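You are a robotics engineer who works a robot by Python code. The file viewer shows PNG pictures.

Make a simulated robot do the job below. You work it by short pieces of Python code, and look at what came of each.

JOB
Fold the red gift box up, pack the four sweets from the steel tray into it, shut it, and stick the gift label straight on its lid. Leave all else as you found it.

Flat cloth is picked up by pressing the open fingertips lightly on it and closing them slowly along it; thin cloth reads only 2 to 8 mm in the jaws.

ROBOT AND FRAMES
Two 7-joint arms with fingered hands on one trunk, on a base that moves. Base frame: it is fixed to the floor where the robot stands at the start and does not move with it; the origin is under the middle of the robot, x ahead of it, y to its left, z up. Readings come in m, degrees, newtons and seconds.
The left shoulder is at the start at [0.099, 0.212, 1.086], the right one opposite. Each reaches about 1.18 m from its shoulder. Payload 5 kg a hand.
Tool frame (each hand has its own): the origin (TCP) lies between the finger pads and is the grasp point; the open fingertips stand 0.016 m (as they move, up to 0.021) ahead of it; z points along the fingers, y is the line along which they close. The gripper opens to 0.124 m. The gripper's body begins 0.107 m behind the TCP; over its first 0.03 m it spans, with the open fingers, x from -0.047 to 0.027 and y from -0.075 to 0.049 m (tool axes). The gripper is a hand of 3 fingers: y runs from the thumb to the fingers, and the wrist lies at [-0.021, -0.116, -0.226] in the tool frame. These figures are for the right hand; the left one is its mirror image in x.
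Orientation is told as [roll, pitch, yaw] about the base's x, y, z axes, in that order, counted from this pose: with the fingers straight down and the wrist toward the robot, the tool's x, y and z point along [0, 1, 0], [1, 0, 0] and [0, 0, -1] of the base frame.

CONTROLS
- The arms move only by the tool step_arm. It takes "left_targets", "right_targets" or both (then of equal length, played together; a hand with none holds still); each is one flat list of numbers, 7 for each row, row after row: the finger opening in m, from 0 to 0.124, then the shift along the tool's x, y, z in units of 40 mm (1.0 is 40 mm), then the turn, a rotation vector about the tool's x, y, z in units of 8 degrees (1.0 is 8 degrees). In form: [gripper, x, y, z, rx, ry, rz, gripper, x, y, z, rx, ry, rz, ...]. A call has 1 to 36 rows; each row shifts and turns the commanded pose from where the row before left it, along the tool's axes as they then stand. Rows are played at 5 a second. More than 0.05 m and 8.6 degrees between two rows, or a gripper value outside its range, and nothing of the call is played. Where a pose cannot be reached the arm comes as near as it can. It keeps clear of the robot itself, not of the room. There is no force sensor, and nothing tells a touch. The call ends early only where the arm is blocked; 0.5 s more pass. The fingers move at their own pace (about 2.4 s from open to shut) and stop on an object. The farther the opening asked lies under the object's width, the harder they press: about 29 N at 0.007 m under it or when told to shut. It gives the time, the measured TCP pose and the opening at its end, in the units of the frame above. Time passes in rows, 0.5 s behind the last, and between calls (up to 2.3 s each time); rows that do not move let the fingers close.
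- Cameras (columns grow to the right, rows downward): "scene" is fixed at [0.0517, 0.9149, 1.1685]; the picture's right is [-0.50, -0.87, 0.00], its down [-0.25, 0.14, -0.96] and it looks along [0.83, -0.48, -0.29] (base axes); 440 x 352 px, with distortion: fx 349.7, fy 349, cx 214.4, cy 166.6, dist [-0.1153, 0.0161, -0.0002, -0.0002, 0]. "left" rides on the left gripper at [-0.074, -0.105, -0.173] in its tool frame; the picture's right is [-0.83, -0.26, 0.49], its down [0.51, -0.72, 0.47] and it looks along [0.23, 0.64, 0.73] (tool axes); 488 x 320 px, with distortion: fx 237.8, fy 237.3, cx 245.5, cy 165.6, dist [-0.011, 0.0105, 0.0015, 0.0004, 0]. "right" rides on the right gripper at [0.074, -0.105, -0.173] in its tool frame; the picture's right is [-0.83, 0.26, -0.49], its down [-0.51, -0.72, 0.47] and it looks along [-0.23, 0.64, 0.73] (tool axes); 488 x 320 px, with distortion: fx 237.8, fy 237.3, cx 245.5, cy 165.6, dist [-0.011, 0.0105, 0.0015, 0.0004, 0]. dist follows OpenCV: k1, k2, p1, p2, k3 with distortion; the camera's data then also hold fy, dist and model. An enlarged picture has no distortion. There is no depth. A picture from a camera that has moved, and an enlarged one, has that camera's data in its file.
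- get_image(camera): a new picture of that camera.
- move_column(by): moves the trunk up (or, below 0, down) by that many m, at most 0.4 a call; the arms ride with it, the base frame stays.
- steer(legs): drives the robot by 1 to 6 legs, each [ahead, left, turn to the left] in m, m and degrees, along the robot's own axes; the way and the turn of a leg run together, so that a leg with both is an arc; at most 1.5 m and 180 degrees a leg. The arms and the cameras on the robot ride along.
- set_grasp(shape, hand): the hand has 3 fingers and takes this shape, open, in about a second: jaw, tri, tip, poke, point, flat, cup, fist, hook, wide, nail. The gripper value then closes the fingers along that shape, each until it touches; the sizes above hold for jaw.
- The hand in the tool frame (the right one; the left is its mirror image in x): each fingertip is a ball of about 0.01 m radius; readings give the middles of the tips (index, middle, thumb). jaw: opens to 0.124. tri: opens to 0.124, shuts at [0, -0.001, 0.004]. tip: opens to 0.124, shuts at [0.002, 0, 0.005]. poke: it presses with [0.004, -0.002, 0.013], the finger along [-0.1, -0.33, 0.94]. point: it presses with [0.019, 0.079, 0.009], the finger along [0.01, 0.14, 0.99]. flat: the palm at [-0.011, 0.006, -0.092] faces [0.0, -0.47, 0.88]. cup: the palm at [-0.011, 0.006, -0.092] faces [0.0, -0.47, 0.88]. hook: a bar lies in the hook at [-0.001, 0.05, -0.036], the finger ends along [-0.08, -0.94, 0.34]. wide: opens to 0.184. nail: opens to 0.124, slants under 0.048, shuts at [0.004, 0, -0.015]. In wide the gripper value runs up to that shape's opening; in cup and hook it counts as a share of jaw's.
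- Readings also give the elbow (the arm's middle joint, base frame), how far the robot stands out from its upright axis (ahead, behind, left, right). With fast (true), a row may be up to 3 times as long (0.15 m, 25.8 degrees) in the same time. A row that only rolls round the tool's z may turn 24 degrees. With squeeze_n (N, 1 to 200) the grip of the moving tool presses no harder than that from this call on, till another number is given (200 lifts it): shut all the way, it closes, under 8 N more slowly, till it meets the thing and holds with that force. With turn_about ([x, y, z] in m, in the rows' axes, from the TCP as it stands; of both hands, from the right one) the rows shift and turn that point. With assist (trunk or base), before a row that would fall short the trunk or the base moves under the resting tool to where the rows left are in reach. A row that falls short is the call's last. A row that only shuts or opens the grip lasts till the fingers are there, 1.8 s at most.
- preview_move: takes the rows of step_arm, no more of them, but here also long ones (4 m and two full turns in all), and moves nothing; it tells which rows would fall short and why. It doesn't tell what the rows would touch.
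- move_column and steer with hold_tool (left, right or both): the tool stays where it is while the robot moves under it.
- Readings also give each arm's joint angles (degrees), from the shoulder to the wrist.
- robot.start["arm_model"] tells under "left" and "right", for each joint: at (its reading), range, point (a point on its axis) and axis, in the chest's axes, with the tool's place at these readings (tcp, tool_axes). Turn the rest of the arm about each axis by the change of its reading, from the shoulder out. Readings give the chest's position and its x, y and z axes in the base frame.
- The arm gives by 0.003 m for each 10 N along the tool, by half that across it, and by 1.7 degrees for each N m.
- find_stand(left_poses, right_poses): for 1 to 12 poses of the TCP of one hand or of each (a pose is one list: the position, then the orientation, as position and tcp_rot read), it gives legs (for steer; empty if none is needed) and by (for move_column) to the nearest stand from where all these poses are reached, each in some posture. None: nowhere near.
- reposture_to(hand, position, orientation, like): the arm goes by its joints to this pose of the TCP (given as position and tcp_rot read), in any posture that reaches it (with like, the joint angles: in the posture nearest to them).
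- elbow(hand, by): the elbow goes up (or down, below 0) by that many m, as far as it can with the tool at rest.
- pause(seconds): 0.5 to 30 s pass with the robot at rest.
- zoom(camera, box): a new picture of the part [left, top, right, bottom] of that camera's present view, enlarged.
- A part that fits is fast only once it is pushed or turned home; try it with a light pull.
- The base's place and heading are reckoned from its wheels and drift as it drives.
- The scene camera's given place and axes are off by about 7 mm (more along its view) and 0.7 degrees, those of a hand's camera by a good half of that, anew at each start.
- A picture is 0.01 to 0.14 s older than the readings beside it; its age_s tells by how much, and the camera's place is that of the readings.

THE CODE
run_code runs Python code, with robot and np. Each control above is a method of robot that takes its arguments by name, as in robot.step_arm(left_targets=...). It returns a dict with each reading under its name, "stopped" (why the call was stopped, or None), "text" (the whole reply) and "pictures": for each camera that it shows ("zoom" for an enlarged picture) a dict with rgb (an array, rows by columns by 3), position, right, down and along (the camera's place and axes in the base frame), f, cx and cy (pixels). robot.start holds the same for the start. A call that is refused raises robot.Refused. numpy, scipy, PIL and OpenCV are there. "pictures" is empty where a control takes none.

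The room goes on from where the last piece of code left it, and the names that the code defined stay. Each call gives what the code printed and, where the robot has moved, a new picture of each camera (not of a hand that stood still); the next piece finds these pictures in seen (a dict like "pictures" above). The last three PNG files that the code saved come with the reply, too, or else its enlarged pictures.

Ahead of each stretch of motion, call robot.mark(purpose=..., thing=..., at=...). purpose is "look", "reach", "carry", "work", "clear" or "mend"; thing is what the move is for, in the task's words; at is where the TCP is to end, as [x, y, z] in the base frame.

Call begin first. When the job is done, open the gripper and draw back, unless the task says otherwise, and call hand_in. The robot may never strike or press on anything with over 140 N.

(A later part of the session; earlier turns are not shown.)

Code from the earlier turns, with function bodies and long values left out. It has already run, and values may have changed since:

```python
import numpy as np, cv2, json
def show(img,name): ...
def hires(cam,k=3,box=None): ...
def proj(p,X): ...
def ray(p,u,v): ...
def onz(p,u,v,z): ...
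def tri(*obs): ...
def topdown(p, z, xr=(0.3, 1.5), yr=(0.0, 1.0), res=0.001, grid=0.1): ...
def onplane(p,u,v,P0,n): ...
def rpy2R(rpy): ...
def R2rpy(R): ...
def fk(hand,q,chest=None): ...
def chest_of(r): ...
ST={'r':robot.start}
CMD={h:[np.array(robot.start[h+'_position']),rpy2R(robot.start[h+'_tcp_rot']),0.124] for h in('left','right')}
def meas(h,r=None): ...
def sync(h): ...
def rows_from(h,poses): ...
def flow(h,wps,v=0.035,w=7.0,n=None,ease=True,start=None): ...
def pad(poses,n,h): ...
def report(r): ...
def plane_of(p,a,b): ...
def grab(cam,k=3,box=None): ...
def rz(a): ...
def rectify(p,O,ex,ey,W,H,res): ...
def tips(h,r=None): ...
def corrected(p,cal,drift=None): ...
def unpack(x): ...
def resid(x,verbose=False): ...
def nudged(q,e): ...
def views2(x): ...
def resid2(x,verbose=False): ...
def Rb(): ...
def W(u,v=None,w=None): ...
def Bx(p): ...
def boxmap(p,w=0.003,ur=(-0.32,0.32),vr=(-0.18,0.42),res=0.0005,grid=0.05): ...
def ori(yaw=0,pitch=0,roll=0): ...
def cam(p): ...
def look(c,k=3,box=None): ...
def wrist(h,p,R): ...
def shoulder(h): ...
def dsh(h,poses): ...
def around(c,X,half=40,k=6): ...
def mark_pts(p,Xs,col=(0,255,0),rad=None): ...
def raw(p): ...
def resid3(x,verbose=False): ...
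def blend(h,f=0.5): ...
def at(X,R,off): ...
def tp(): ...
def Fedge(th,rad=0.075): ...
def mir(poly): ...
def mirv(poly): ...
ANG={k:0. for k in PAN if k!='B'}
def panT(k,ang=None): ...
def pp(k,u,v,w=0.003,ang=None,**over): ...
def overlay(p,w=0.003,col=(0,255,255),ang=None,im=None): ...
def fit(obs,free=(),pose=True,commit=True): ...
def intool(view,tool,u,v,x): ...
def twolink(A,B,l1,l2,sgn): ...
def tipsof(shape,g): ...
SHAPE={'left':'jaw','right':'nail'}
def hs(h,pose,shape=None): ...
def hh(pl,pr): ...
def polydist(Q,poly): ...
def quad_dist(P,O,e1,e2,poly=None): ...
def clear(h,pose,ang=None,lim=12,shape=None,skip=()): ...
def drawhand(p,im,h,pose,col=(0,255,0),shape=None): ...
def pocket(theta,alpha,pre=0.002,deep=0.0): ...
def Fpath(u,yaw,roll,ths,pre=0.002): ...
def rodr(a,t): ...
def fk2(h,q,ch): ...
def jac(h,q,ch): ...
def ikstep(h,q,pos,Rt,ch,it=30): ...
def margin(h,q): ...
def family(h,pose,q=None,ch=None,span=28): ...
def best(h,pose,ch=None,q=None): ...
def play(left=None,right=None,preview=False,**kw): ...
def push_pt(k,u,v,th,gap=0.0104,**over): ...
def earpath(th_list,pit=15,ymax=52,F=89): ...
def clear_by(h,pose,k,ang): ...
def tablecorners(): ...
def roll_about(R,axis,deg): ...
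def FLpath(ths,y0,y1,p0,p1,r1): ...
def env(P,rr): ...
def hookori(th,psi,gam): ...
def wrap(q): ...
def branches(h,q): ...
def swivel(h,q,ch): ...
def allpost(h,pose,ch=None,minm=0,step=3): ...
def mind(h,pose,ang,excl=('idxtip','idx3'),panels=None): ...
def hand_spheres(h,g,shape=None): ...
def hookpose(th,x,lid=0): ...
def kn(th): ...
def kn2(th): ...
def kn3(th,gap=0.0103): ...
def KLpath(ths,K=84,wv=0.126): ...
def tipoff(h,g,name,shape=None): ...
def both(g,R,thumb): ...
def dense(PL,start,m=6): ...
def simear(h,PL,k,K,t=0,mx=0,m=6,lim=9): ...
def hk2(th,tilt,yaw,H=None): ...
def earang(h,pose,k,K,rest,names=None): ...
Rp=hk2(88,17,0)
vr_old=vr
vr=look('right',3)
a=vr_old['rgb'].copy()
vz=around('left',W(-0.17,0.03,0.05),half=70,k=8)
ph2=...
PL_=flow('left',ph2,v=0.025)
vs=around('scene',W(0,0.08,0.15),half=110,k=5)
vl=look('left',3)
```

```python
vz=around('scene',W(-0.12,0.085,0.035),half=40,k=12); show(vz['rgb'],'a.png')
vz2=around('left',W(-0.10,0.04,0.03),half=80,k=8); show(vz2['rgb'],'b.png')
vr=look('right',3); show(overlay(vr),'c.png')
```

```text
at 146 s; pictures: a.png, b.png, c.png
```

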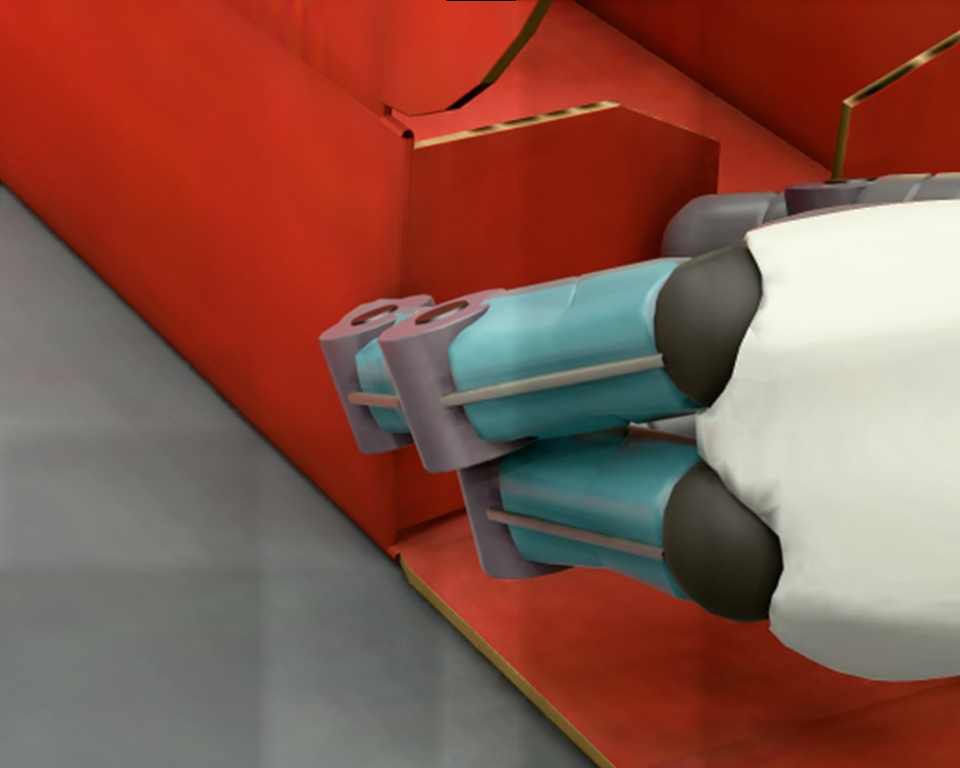

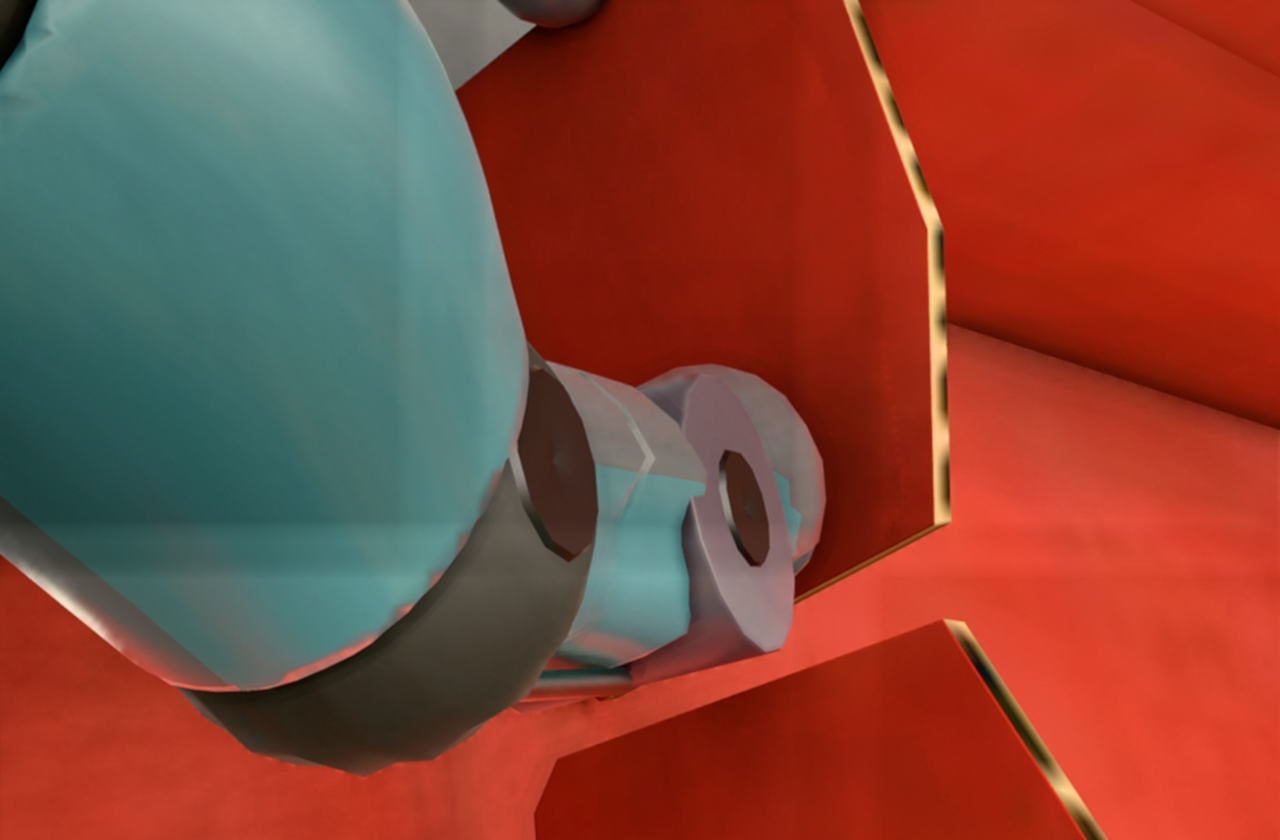

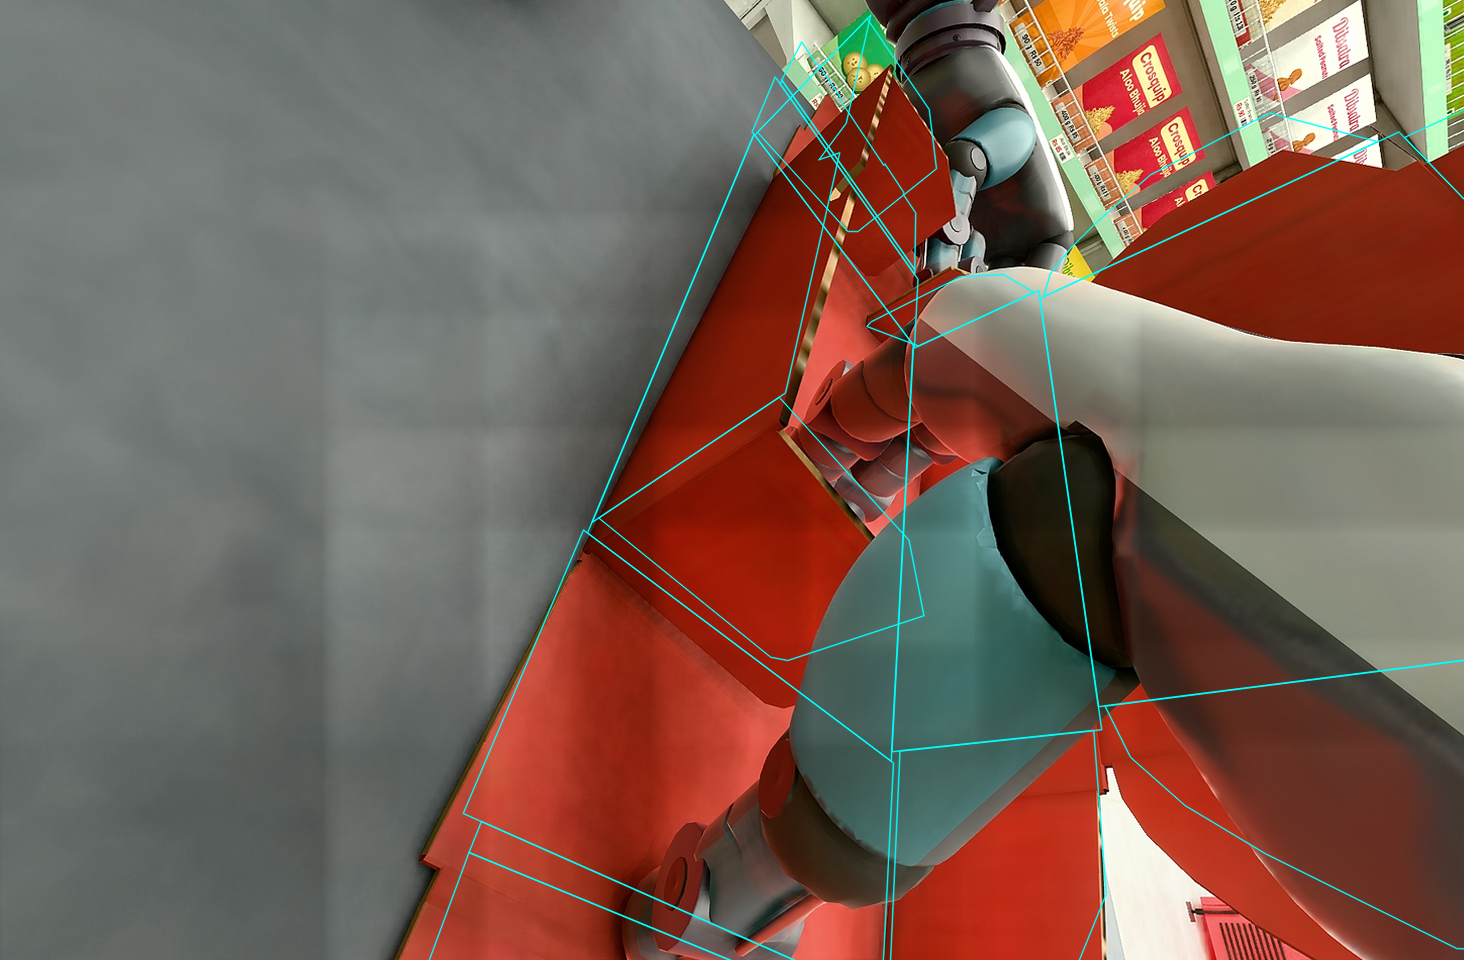

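```python
ANG.update(KL=105,K=88)
fit([(vs,('Lid',-0.1175,0.301,0.003),669,307),(vs,('DL',-0.1825,0.2715,0.003),754,426),(vs,('DR',0.1825,0.2715,0.0),390,266),(vs,('T',0.092,0.37,0.0),461,88),(vs,('KR',0.1975,0.1335,0.0),383,510),(vs,('F',-0.1253,-0.1514,0.003),981,624),(vs,('IR',0.2828,0.0705,0.003),346,553),(vs,('FL',-0.1975,-0.1335,0.0),838,674),
(vz,('KL',-0.1975,0.1335,0.0),719,142),(vz,('KL',-0.173,0.147,0.0),617,106),(vz,('SL',-0.129,0.078,0.003),404,558),
(vr,('SR',0.2035,-0.078,0.003),423,857),(vr,('SR',0.129,-0.078,0.003),581,562),(vr,('F',-0.1253,-0.1514,0.003),893,68),(vr,('F',0.1253,-0.1514,0.003),786,423),(vr,('DL',-0.1825,0.2715,0.003),1281,150),(vr,('Lid',-0.1175,0.301,0.003),1421,165),
(vl,('DL',-0.1825,0.2715,0.003),1058,22),(vl,('DL',-0.1825,0.217,0.003),842,244),(vl,('Lid',-0.1175,0.301,0.003),1353,128),(vl,('K',-0.1253,0.152,0.003),806,517),(vl,('KR',0.173,0.147,0.003),1171,715),(vl,('KL',-0.1975,0.1335,0.0),855,776),(vl,('FL',-0.1975,-0.1335,0.0),860,815),(vl,('B',0.1219,0.0405),1049,820)],free=['K','Lid','T','KL','FL','F'],pose=True)
tp(); print(clear('left',tuple(meas('left'))+(0.048,),lim=12)); print(clear('right',tuple(meas('right'))+(0.105,),lim=12))
show(overlay(vz),'a.png'); show(overlay(vl),'b.png'); show(overlay(vr),'c.png')
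```

```text
box [0.7342 0.4684 0.8191] -4.62 moved(box frame) mm [14.3  8.6  0. ] {'K': np.float64(91.4), 'Lid': np.float64(1.9), 'T': np.float64(-0.7), 'KL': np.float64(105.4), 'FL': np.float64(91.8), 'F': np.float64(83.4)}
 res [2.2 1.9 2.4 2.2 5.8 0.6 4.1 0.4 2.3 8.5 7.1 1.9 4.6 1.2 2.1 5.1 3.1 8.8 6.9 7.  3.5 4.  1.9 0.5 1.7] nudge mm [array([-0.1, -0. ,  0.8]), array([0.3, 0.3, 1.2]), array([-0.4, -3.6, -1.1]), array([-0.4,  2.4,  0. ])]
  left tool [[-0.001, 0.0345, 0.0048], [0.0128, -0.0056, -0.061], [-0.0002, -0.0332, 0.0035]] box [[-0.1296, 0.081, 0.0407], [-0.1923, 0.0347, 0.0484], [-0.1244, 0.0135, 0.0425]]
  right tool [[0.0052, 0.0556, 0.0054], [-0.0155, 0.0575, 0.0051], [-0.0011, -0.0696, 0.0015]] box [[0.0687, -0.0265, 0.0149], [0.0669, -0.0069, 0.0217], [0.194, -0.0203, 0.0146]]
{'K': (-6, 'idxtip'), 'FL': (8, 'th3'), 'KL': (-6, 'idxtip')}
{'table': (3, 'thtip'), 'B': (2, 'idxtip'), 'SR': (0, 'thtip'), 'PR': (8, 'thtip')}
at 146 s; pictures: a.png, b.png, c.png
```

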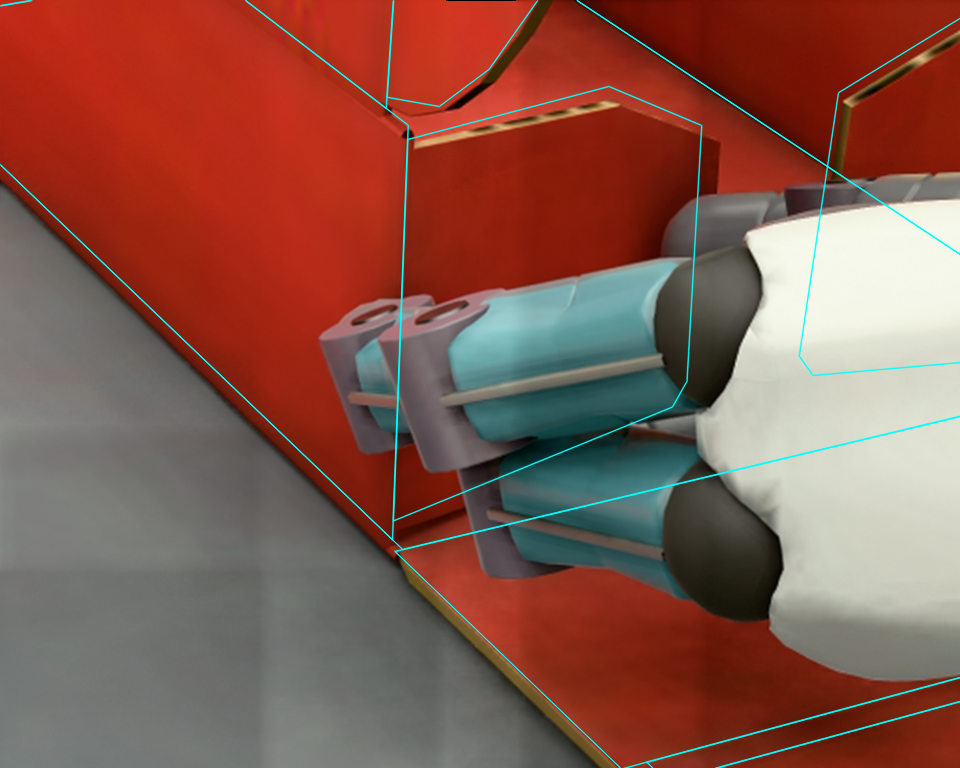

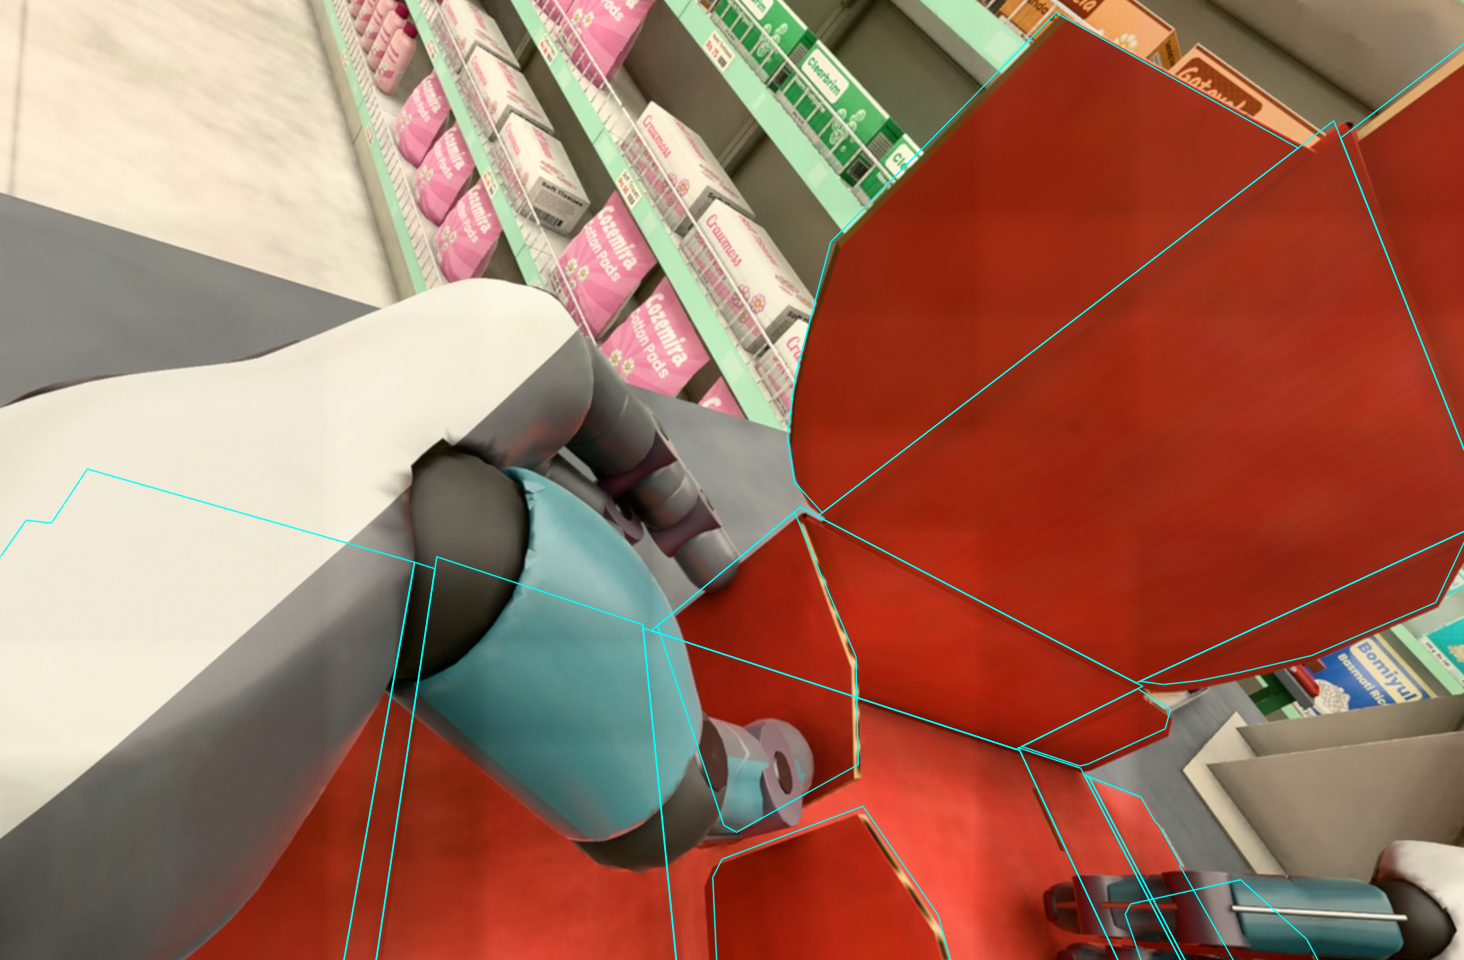

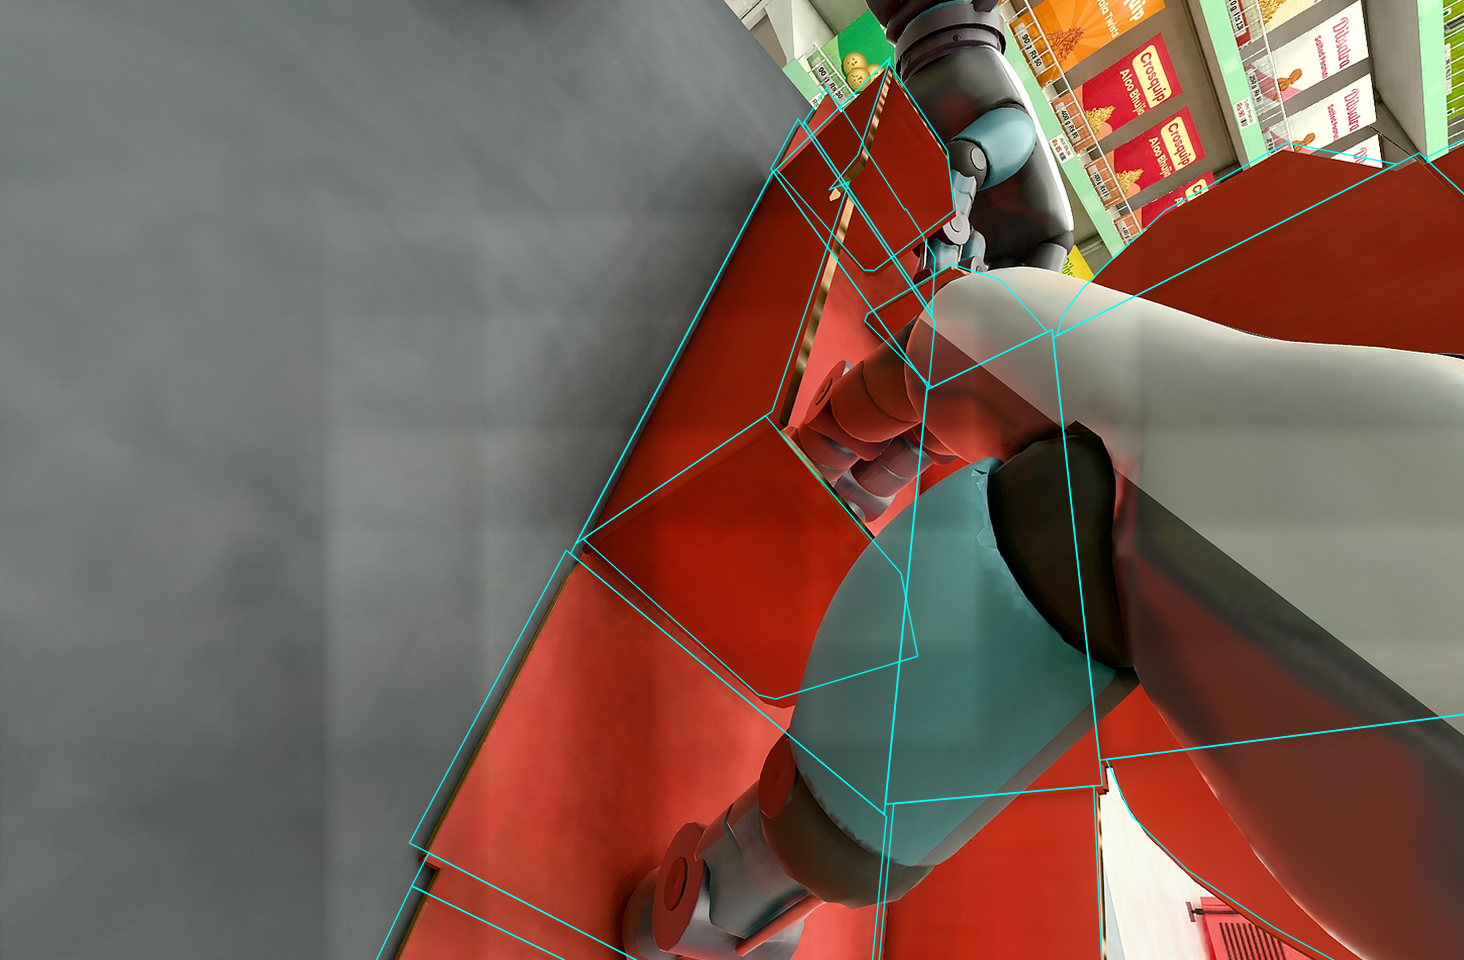

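```python
Rp=CMD['left'][1]
ph=[both(0.064,Rp,(-0.131,0.020,0.044))+(0.01,),both(0.064,Rp,(-0.122,0.024,0.044))+(0.012,),both(0.060,Rp,(-0.108,0.027,0.044))+(0.014,),both(0.054,Rp,(-0.099,0.029,0.044))+(0.012,)]
PL_=flow('left',ph,v=0.02)
for p_ in PL_:
    e=earang('left',p_,'KL',90,95); print(np.round(Bx(p_[0]+p_[1]@tipoff('left',p_[2],'thtip')),3),np.round(Bx(p_[0]+p_[1]@tipoff('left',p_[2],'idxtip')),3),e,clear('left',p_,dict(KL=e[0]),lim=12))
robot.mark(purpose='mend',thing='left back ear of the red gift box',at=list(map(float,PL_[-1][0])))
r=play(PL_); tp()
ANG.update(KL=130,K=88)
vs=around('scene',W(0,0.08,0.15),half=110,k=5); show(overlay(vs),'a.png')
vl=look('left',3); show(overlay(vl),'b.png')
```

```text
[-0.123  0.014  0.044] [-0.127  0.081  0.042] (95, 'jam idxtip', 0) {'K': (-8, 'idxtip'), 'FL': (8, 'th3'), 'KL': (-11, 'thtip')}
[-0.129  0.017  0.044] [-0.134  0.091  0.042] (np.float64(100.0), 'thtip', 1) {'K': (5, 'idxtip'), 'KL': (0, 'thtip')}
[-0.131  0.02   0.044] [-0.136  0.1    0.042] (np.float64(98.0), 'thtip', 0) {'KL': (0, 'thtip')}
[-0.126  0.023  0.044] [-0.132  0.106  0.042] (np.float64(104.0), 'thtip', 0) {'KL': (0, 'thtip')}
[-0.115  0.026  0.044] [-0.12   0.107  0.042] (np.float64(117.0), 'thtip', 0) {'KL': (0, 'thtip')}
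[-0.104  0.028  0.044] [-0.109  0.105  0.042] (np.float64(129.0), 'thtip', 0) {'KL': (-1, 'thtip')}
[-0.099  0.029  0.044] [-0.104  0.102  0.042] (np.float64(134.0), 'thtip', 1) {'K': (11, 'mid2'), 'KL': (0, 'thtip')}
t=148.3 stopped: None
  left [0.6354 0.5438 0.8625] rot [-72.8, 1.7, 90.0] w 0.0486 err mm [1.1 1.5 1.6] deg 0.3 elbow [0.4166, -0.0149, 0.898] q [55.5, 30.8, -24.8, 77.9, 105.0, -53.3, 9.3]
  right [0.857  0.4351 0.8386] rot [-18.1, -2.6, 175.9] w 0.1002 err mm [ 1.1 -2.  10.5] deg 0.6 elbow [1.3537, 0.3085, 1.2771] q [124.6, 46.5, -126.9, 118.0, 43.6, -22.8, 21.8]
  left tool [[-0.0014, 0.0323, 0.0039], [0.0129, -0.0046, -0.0584], [-0.0007, -0.032, 0.0026]] box [[-0.103, 0.0997, 0.0426], [-0.1636, 0.0579, 0.0485], [-0.0993, 0.0355, 0.0442]]
  right tool [[0.006, 0.0559, 0.0045], [-0.0155, 0.0575, 0.0051], [-0.0013, -0.0695, 0.0019]] box [[0.069, -0.0282, 0.0159], [0.0675, -0.0075, 0.0221], [0.1944, -0.0209, 0.0149]]
at 149 s; pictures: scene, left, a.png, b.png
```

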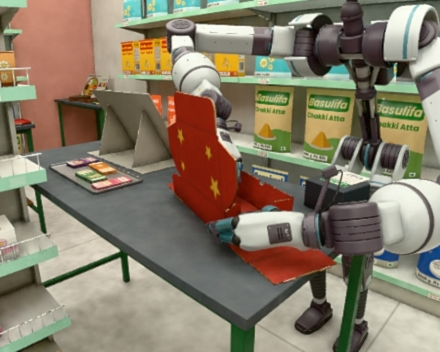

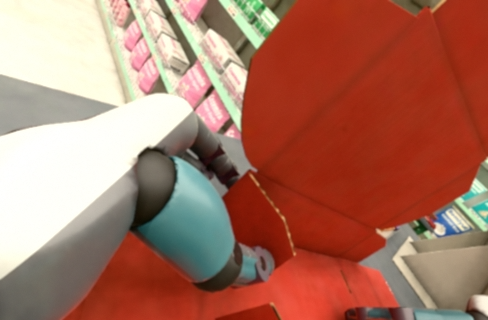

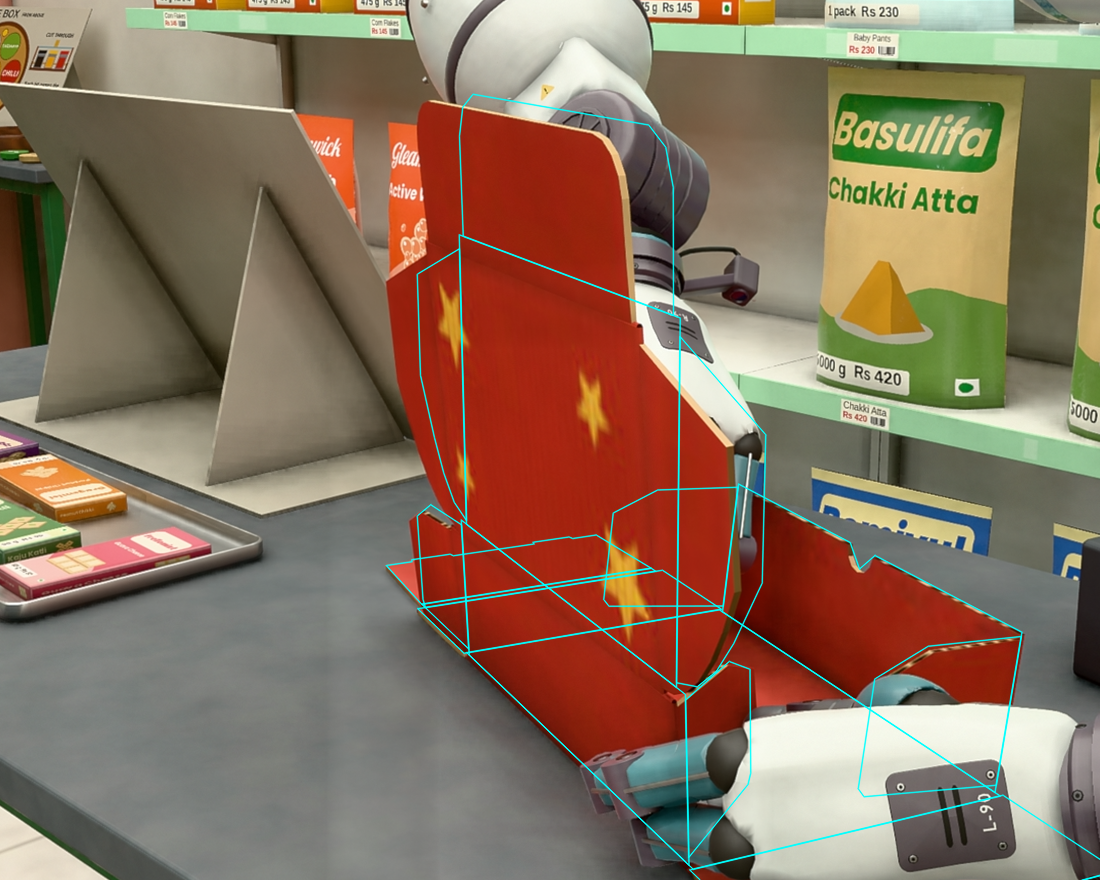

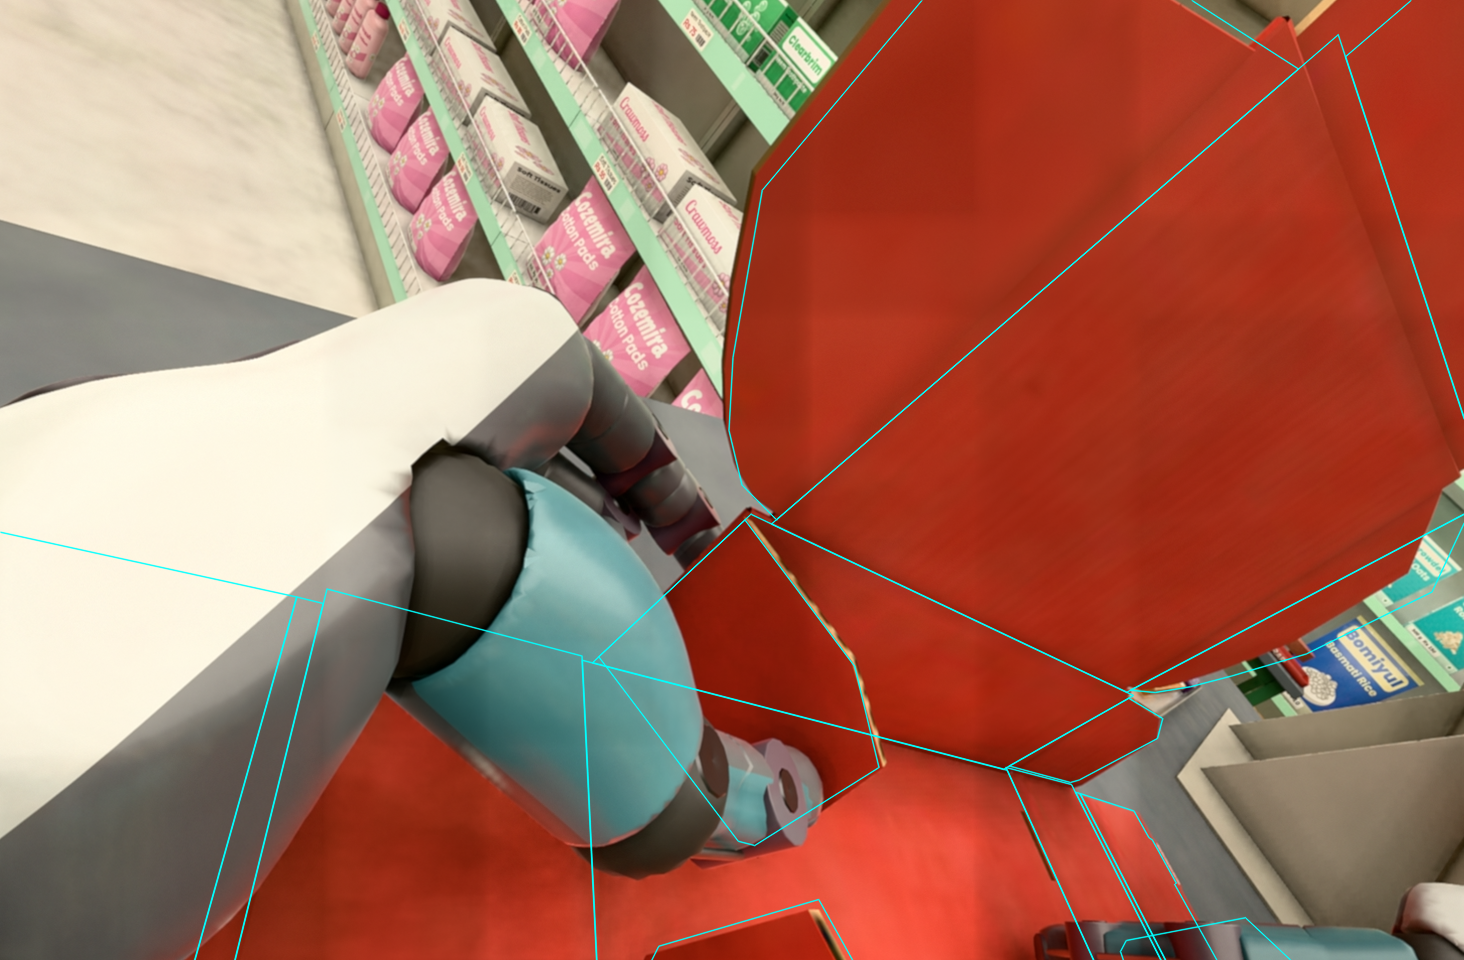

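```python
ANG.update(K=85.5,Lid=0,T=0,KL=89,FL=88,F=84)
SH_='jaw'
def ftip(h,g,shape='jaw'): return (tipoff(h,g,'idxtip',shape)+tipoff(h,g,'midtip',shape))/2
print(ftip('left',0.06),tipoff('left',0.06,'thtip','jaw'))
def flapshape(SLa,tot): return dict(SL=SLa,PL=tot*0.55 if tot<120 else tot/2+6*(180-tot)/60,IL=tot*0.45 if tot<120 else tot/2-6*(180-tot)/60)
def onflap(s,SLa,tot,d,v,gap=0.0115):
    a=flapshape(SLa,tot); a={k[0]+s:x for k,x in a.items()}; sg=-1 if s=='L' else 1
    return pp('I'+s,sg*(0.2095+d),v,-gap,**a),a
# (SL, top total, d, v, th, tilt, yaw, grip)
LW=[(0,0,0.064,-0.055,115,15,5,0.124),(12,10,0.060,-0.052,122,17,5,0.115),(32,18,0.054,-0.042,138,22,6,0.10),(55,23,0.050,-0.030,156,30,7,0.085),(78,27,0.048,-0.018,172,38,8,0.072),(90,50,0.048,-0.012,180,48,6,0.066),(89,85,0.050,-0.010,180,58,3,0.064)]
def lwpose(x):
    X,a=onflap('L',x[0],x[1],x[2],x[3]); R=hk2(x[4],x[5],x[6]); s=np.clip((x[4]-150)/30,0,1)
    off=(1-s)*tipoff('left',x[7],'idxtip','jaw')+s*ftip('left',x[7]); return at(W(X),R,off)+(x[7],),a
def pinchpose(h,SLa,tot,d,wt,v=-0.005,lean=8,tg=0.0125):
    s='L' if h=='left' else 'R'; sg=-1 if s=='L' else 1
    X,a=onflap(s,SLa,tot,d,v,0.0104); T=pp('S'+s,sg*(0.129+wt),v,-tg,**a)
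    D=X-T; g=max(np.linalg.norm(D)-0.0208,0); pit=np.degrees(np.arctan2(D[2],abs(D[0])))
    R=roll_about(ori(90*sg,pit,0),Rb()[:,0],lean)
    c=(ftip(h,g)+tipoff(h,g,'thtip','jaw'))/2
    return at(W((X+T)/2),R,c)+(g,),a,pit
pr=tuple(meas('right'))+(0.105,)
q=np.array(ST['r']['left_joint angles']); ch=chest_of(ST['r'])
seq=[lwpose(x) for x in LW]+[pinchpose('left',*x)[:2] for x in((89,110,0.052,0.040),(89,135,0.052,0.030),(90,160,0.052,0.024),(90,180,0.052,0.022))]
for p_,a in seq:
    q,ok=ikstep('left',q,p_[0],p_[1],ch,80)
    print({k:round(x) for k,x in a.items()},np.round(Bx(p_[0]),3),round(p_[2],3),clear('left',p_,a,shape='jaw'),hh(p_,pr)[0],ok,np.round(q).astype(int),margin('left',q)[0].round(),np.round(dsh('left',[p_]),2))
```

```text
[0.0037 0.0395 0.0045] [-0.    -0.04   0.003]
{'SL': 0, 'PL': 0, 'IL': 0} [-0.282 -0.117 -0.047] 0.124 {'table': (7, 'idxtip'), 'IL': (0, 'idx2')} 315 True [ 43  34  -5  61 129 -81 -40] 34.0 [0.83]
{'SL': 12, 'PL': 6, 'IL': 4} [-0.281 -0.106 -0.01 ] 0.115 {'table': (7, 'midtip'), 'IL': (1, 'idxtip')} 305 True [ 45  34  -4  63 129 -83 -43] 32.0 [0.82]
{'SL': 32, 'PL': 10, 'IL': 8} [-0.262 -0.078  0.034] 0.1 {'IL': (2, 'idxtip')} 279 True [ 50  32  -4  63 128 -87 -53] 28.0 [0.82]
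{'SL': 55, 'PL': 13, 'IL': 10} [-0.225 -0.049  0.074] 0.085 {'IL': (1, 'idxtip')} 236 True [ 56  30  -7  65 124 -92 -64] 23.0 [0.81]
{'SL': 78, 'PL': 15, 'IL': 12} [-0.176 -0.029  0.099] 0.072 {'IL': (0, 'idxtip')} 187 True [ 60  28 -10  69 119 -95 -73] 20.0 [0.8]
{'SL': 90, 'PL': 28, 'IL': 22} [-0.133 -0.019  0.1  ] 0.066 {'IL': (1, 'idxtip')} 140 True [ 64  27 -16  73 113 -97 -77] 18.0 [0.78]
{'SL': 89, 'PL': 47, 'IL': 38} [-0.115 -0.016  0.083] 0.064 {'FL': (8, 'thtip'), 'SL': (6, 'thtip'), 'IL': (1, 'idxtip')} 114 True [ 66  28 -21  75 106 -97 -76] 18.0 [0.77]
{'SL': 89, 'PL': 61, 'IL': 50} [-0.11  -0.007  0.063] 0.06 {'FL': (4, 'thtip'), 'KL': (8, 'thtip'), 'SL': (2, 'thtip'), 'IL': (-2, 'idxtip')} 103 True [ 66  28 -23  78 100 -96 -83] 19.0 [0.76]
{'SL': 89, 'PL': 72, 'IL': 63} [-0.112 -0.007  0.046] 0.049 {'FL': (3, 'thtip'), 'KL': (8, 'thtip'), 'SL': (1, 'thtip'), 'IL': (-1, 'idxtip')} 101 True [ 66  29 -26  81  95 -94 -81] 21.0 [0.75]
{'SL': 90, 'PL': 82, 'IL': 78} [-0.119 -0.007  0.034] 0.031 {'FL': (3, 'thtip'), 'KL': (8, 'thtip'), 'SL': (1, 'thtip'), 'IL': (-1, 'idxtip')} 100 True [ 67  30 -30  84  88 -93 -78] 22.0 [0.73]
{'SL': 90, 'PL': 90, 'IL': 90} [-0.127 -0.007  0.029] 0.014 {'B': (10, 'idxtip'), 'FL': (3, 'thtip'), 'KL': (6, 'midtip'), 'SL': (1, 'thtip'), 'IL': (0, 'midtip')} 108 True [ 68  31 -32  87  83 -92 -76] 23.0 [0.72]
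at 149 s; pictures: none, as the robot has not moved
```

```python
Rp=CMD['left'][1]; R5=hk2(112,14,11)
IO=tipoff('left',0.124,'idxtip','jaw')
wp=[both(0.060,Rp,(-0.122,0.026,0.045))+(0.018,),both(0.068,Rp,(-0.165,0.024,0.048))+(0.03,),
    at(W(-0.255,0.040,0.046),hk2(98,16,8),tipoff('left',0.095,'idxtip'))+(0.095,0.04),
    at(W(-0.302,-0.035,0.022),hk2(108,15,10),tipoff('left',0.118,'idxtip'))+(0.118,0.04),
    at(W(-0.303,-0.060,-0.013),R5,IO)+(0.124,0.025)]
PL_=flow('left',wp,v=0.04)
for p_ in PL_: print(np.round(Bx(p_[0]+p_[1]@tipoff('left',p_[2],'thtip')),3),np.round(Bx(p_[0]+p_[1]@tipoff('left',p_[2],'idxtip')),3),clear('left',p_,lim=15))
print(clear('left',PL_[-1],lim=30,shape='jaw'))
play(PL_,preview=True)
```

```text
[-0.106  0.028  0.044] [-0.111  0.103  0.042] {'K': (11, 'idxtip'), 'FL': (12, 'th2'), 'KL': (-10, 'th2')}
[-0.125  0.026  0.045] [-0.13   0.106  0.043] {'K': (13, 'idxtip'), 'KL': (-9, 'thtip')}
[-0.153  0.025  0.048] [-0.158  0.11   0.045] {'KL': (13, 'thtip')}
[-0.181  0.016  0.046] [-0.188  0.108  0.047] {}
[-0.208 -0.015  0.041] [-0.216  0.086  0.047] {}
[-0.233 -0.053  0.035] [-0.242  0.056  0.047] {}
[-0.254 -0.088  0.025] [-0.265  0.028  0.045] {}
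[-0.276 -0.127  0.008] [-0.286 -0.004  0.037] {}
[-0.29  -0.159 -0.013] [-0.3   -0.03   0.025] {}
[-0.293 -0.177 -0.034] [-0.304 -0.045  0.011] {'IL': (8, 'idxtip')}
[-0.294 -0.188 -0.058] [-0.305 -0.056 -0.007] {'IL': (9, 'idxtip')}
[-0.294 -0.191 -0.071] [-0.305 -0.058 -0.018] {}
{'IL': (12, 'idxtip')}
12 rows; every row is in reach
left fingertips at the last pose, as now bent (base frame): [[0.426, 0.404, 0.787], [0.363, 0.363, 0.775], [0.426, 0.333, 0.759]]
at 149 s; pictures: scene
```

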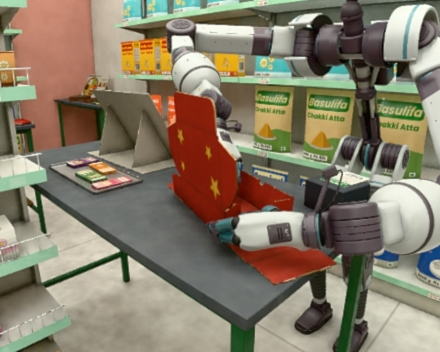

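```python
wp[3]=at(W(-0.307,-0.035,0.024),hk2(108,15,10),tipoff('left',0.118,'idxtip'))+(0.118,0.04)
wp[4]=at(W(-0.306,-0.060,-0.016),R5,IO)+(0.124,0.025)
PL_=flow('left',wp,v=0.04)
robot.mark(purpose='reach',thing='left side flap of the red gift box',at=list(map(float,PL_[-1][0])))
r=play(PL_)
r=robot.set_grasp(shape='jaw',hand='left'); ST['r']=r; SHAPE['left']='jaw'; CMD['left'][2]=0.124; tp()
vs=around('scene',W(-0.1,0.04,0.09),half=110,k=5); show(overlay(vs),'a.png')
vl=look('left',3); show(overlay(vl),'b.png')
vr=look('right',3); show(overlay(vr),'c.png')
```

```text
t=151.6 stopped: None
  left [0.4191 0.3707 0.7716] rot [-74.8, -21.3, 90.7] w 0.1158 err mm [0.4 1.5 1. ] deg 0.1 elbow [0.4073, -0.1305, 0.8699] q [38.8, 33.9, -0.2, 63.5, 127.4, -76.5, -36.3]
  right [0.8568 0.4352 0.8386] rot [-18.1, -2.6, 175.9] w 0.1002 err mm [ 0.9 -1.9 10.5] deg 0.6 elbow [1.3537, 0.3085, 1.2771] q [124.6, 46.4, -126.9, 118.0, 43.6, -22.8, 21.8]
  left tool [[-0.0077, 0.0714, 0.0023], [0.016, 0.0662, 0.0046], [0.0006, -0.0722, 0.002]] box [[-0.308, -0.0589, -0.015], [-0.3123, -0.0555, -0.0387], [-0.2979, -0.1892, -0.075]]
  right tool [[0.006, 0.0559, 0.0045], [-0.0155, 0.0575, 0.0051], [-0.0013, -0.0695, 0.0019]] box [[0.0688, -0.0281, 0.0159], [0.0673, -0.0075, 0.0221], [0.1942, -0.0208, 0.0149]]
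at 157 s; pictures: scene, left, a.png, b.png, c.png
```

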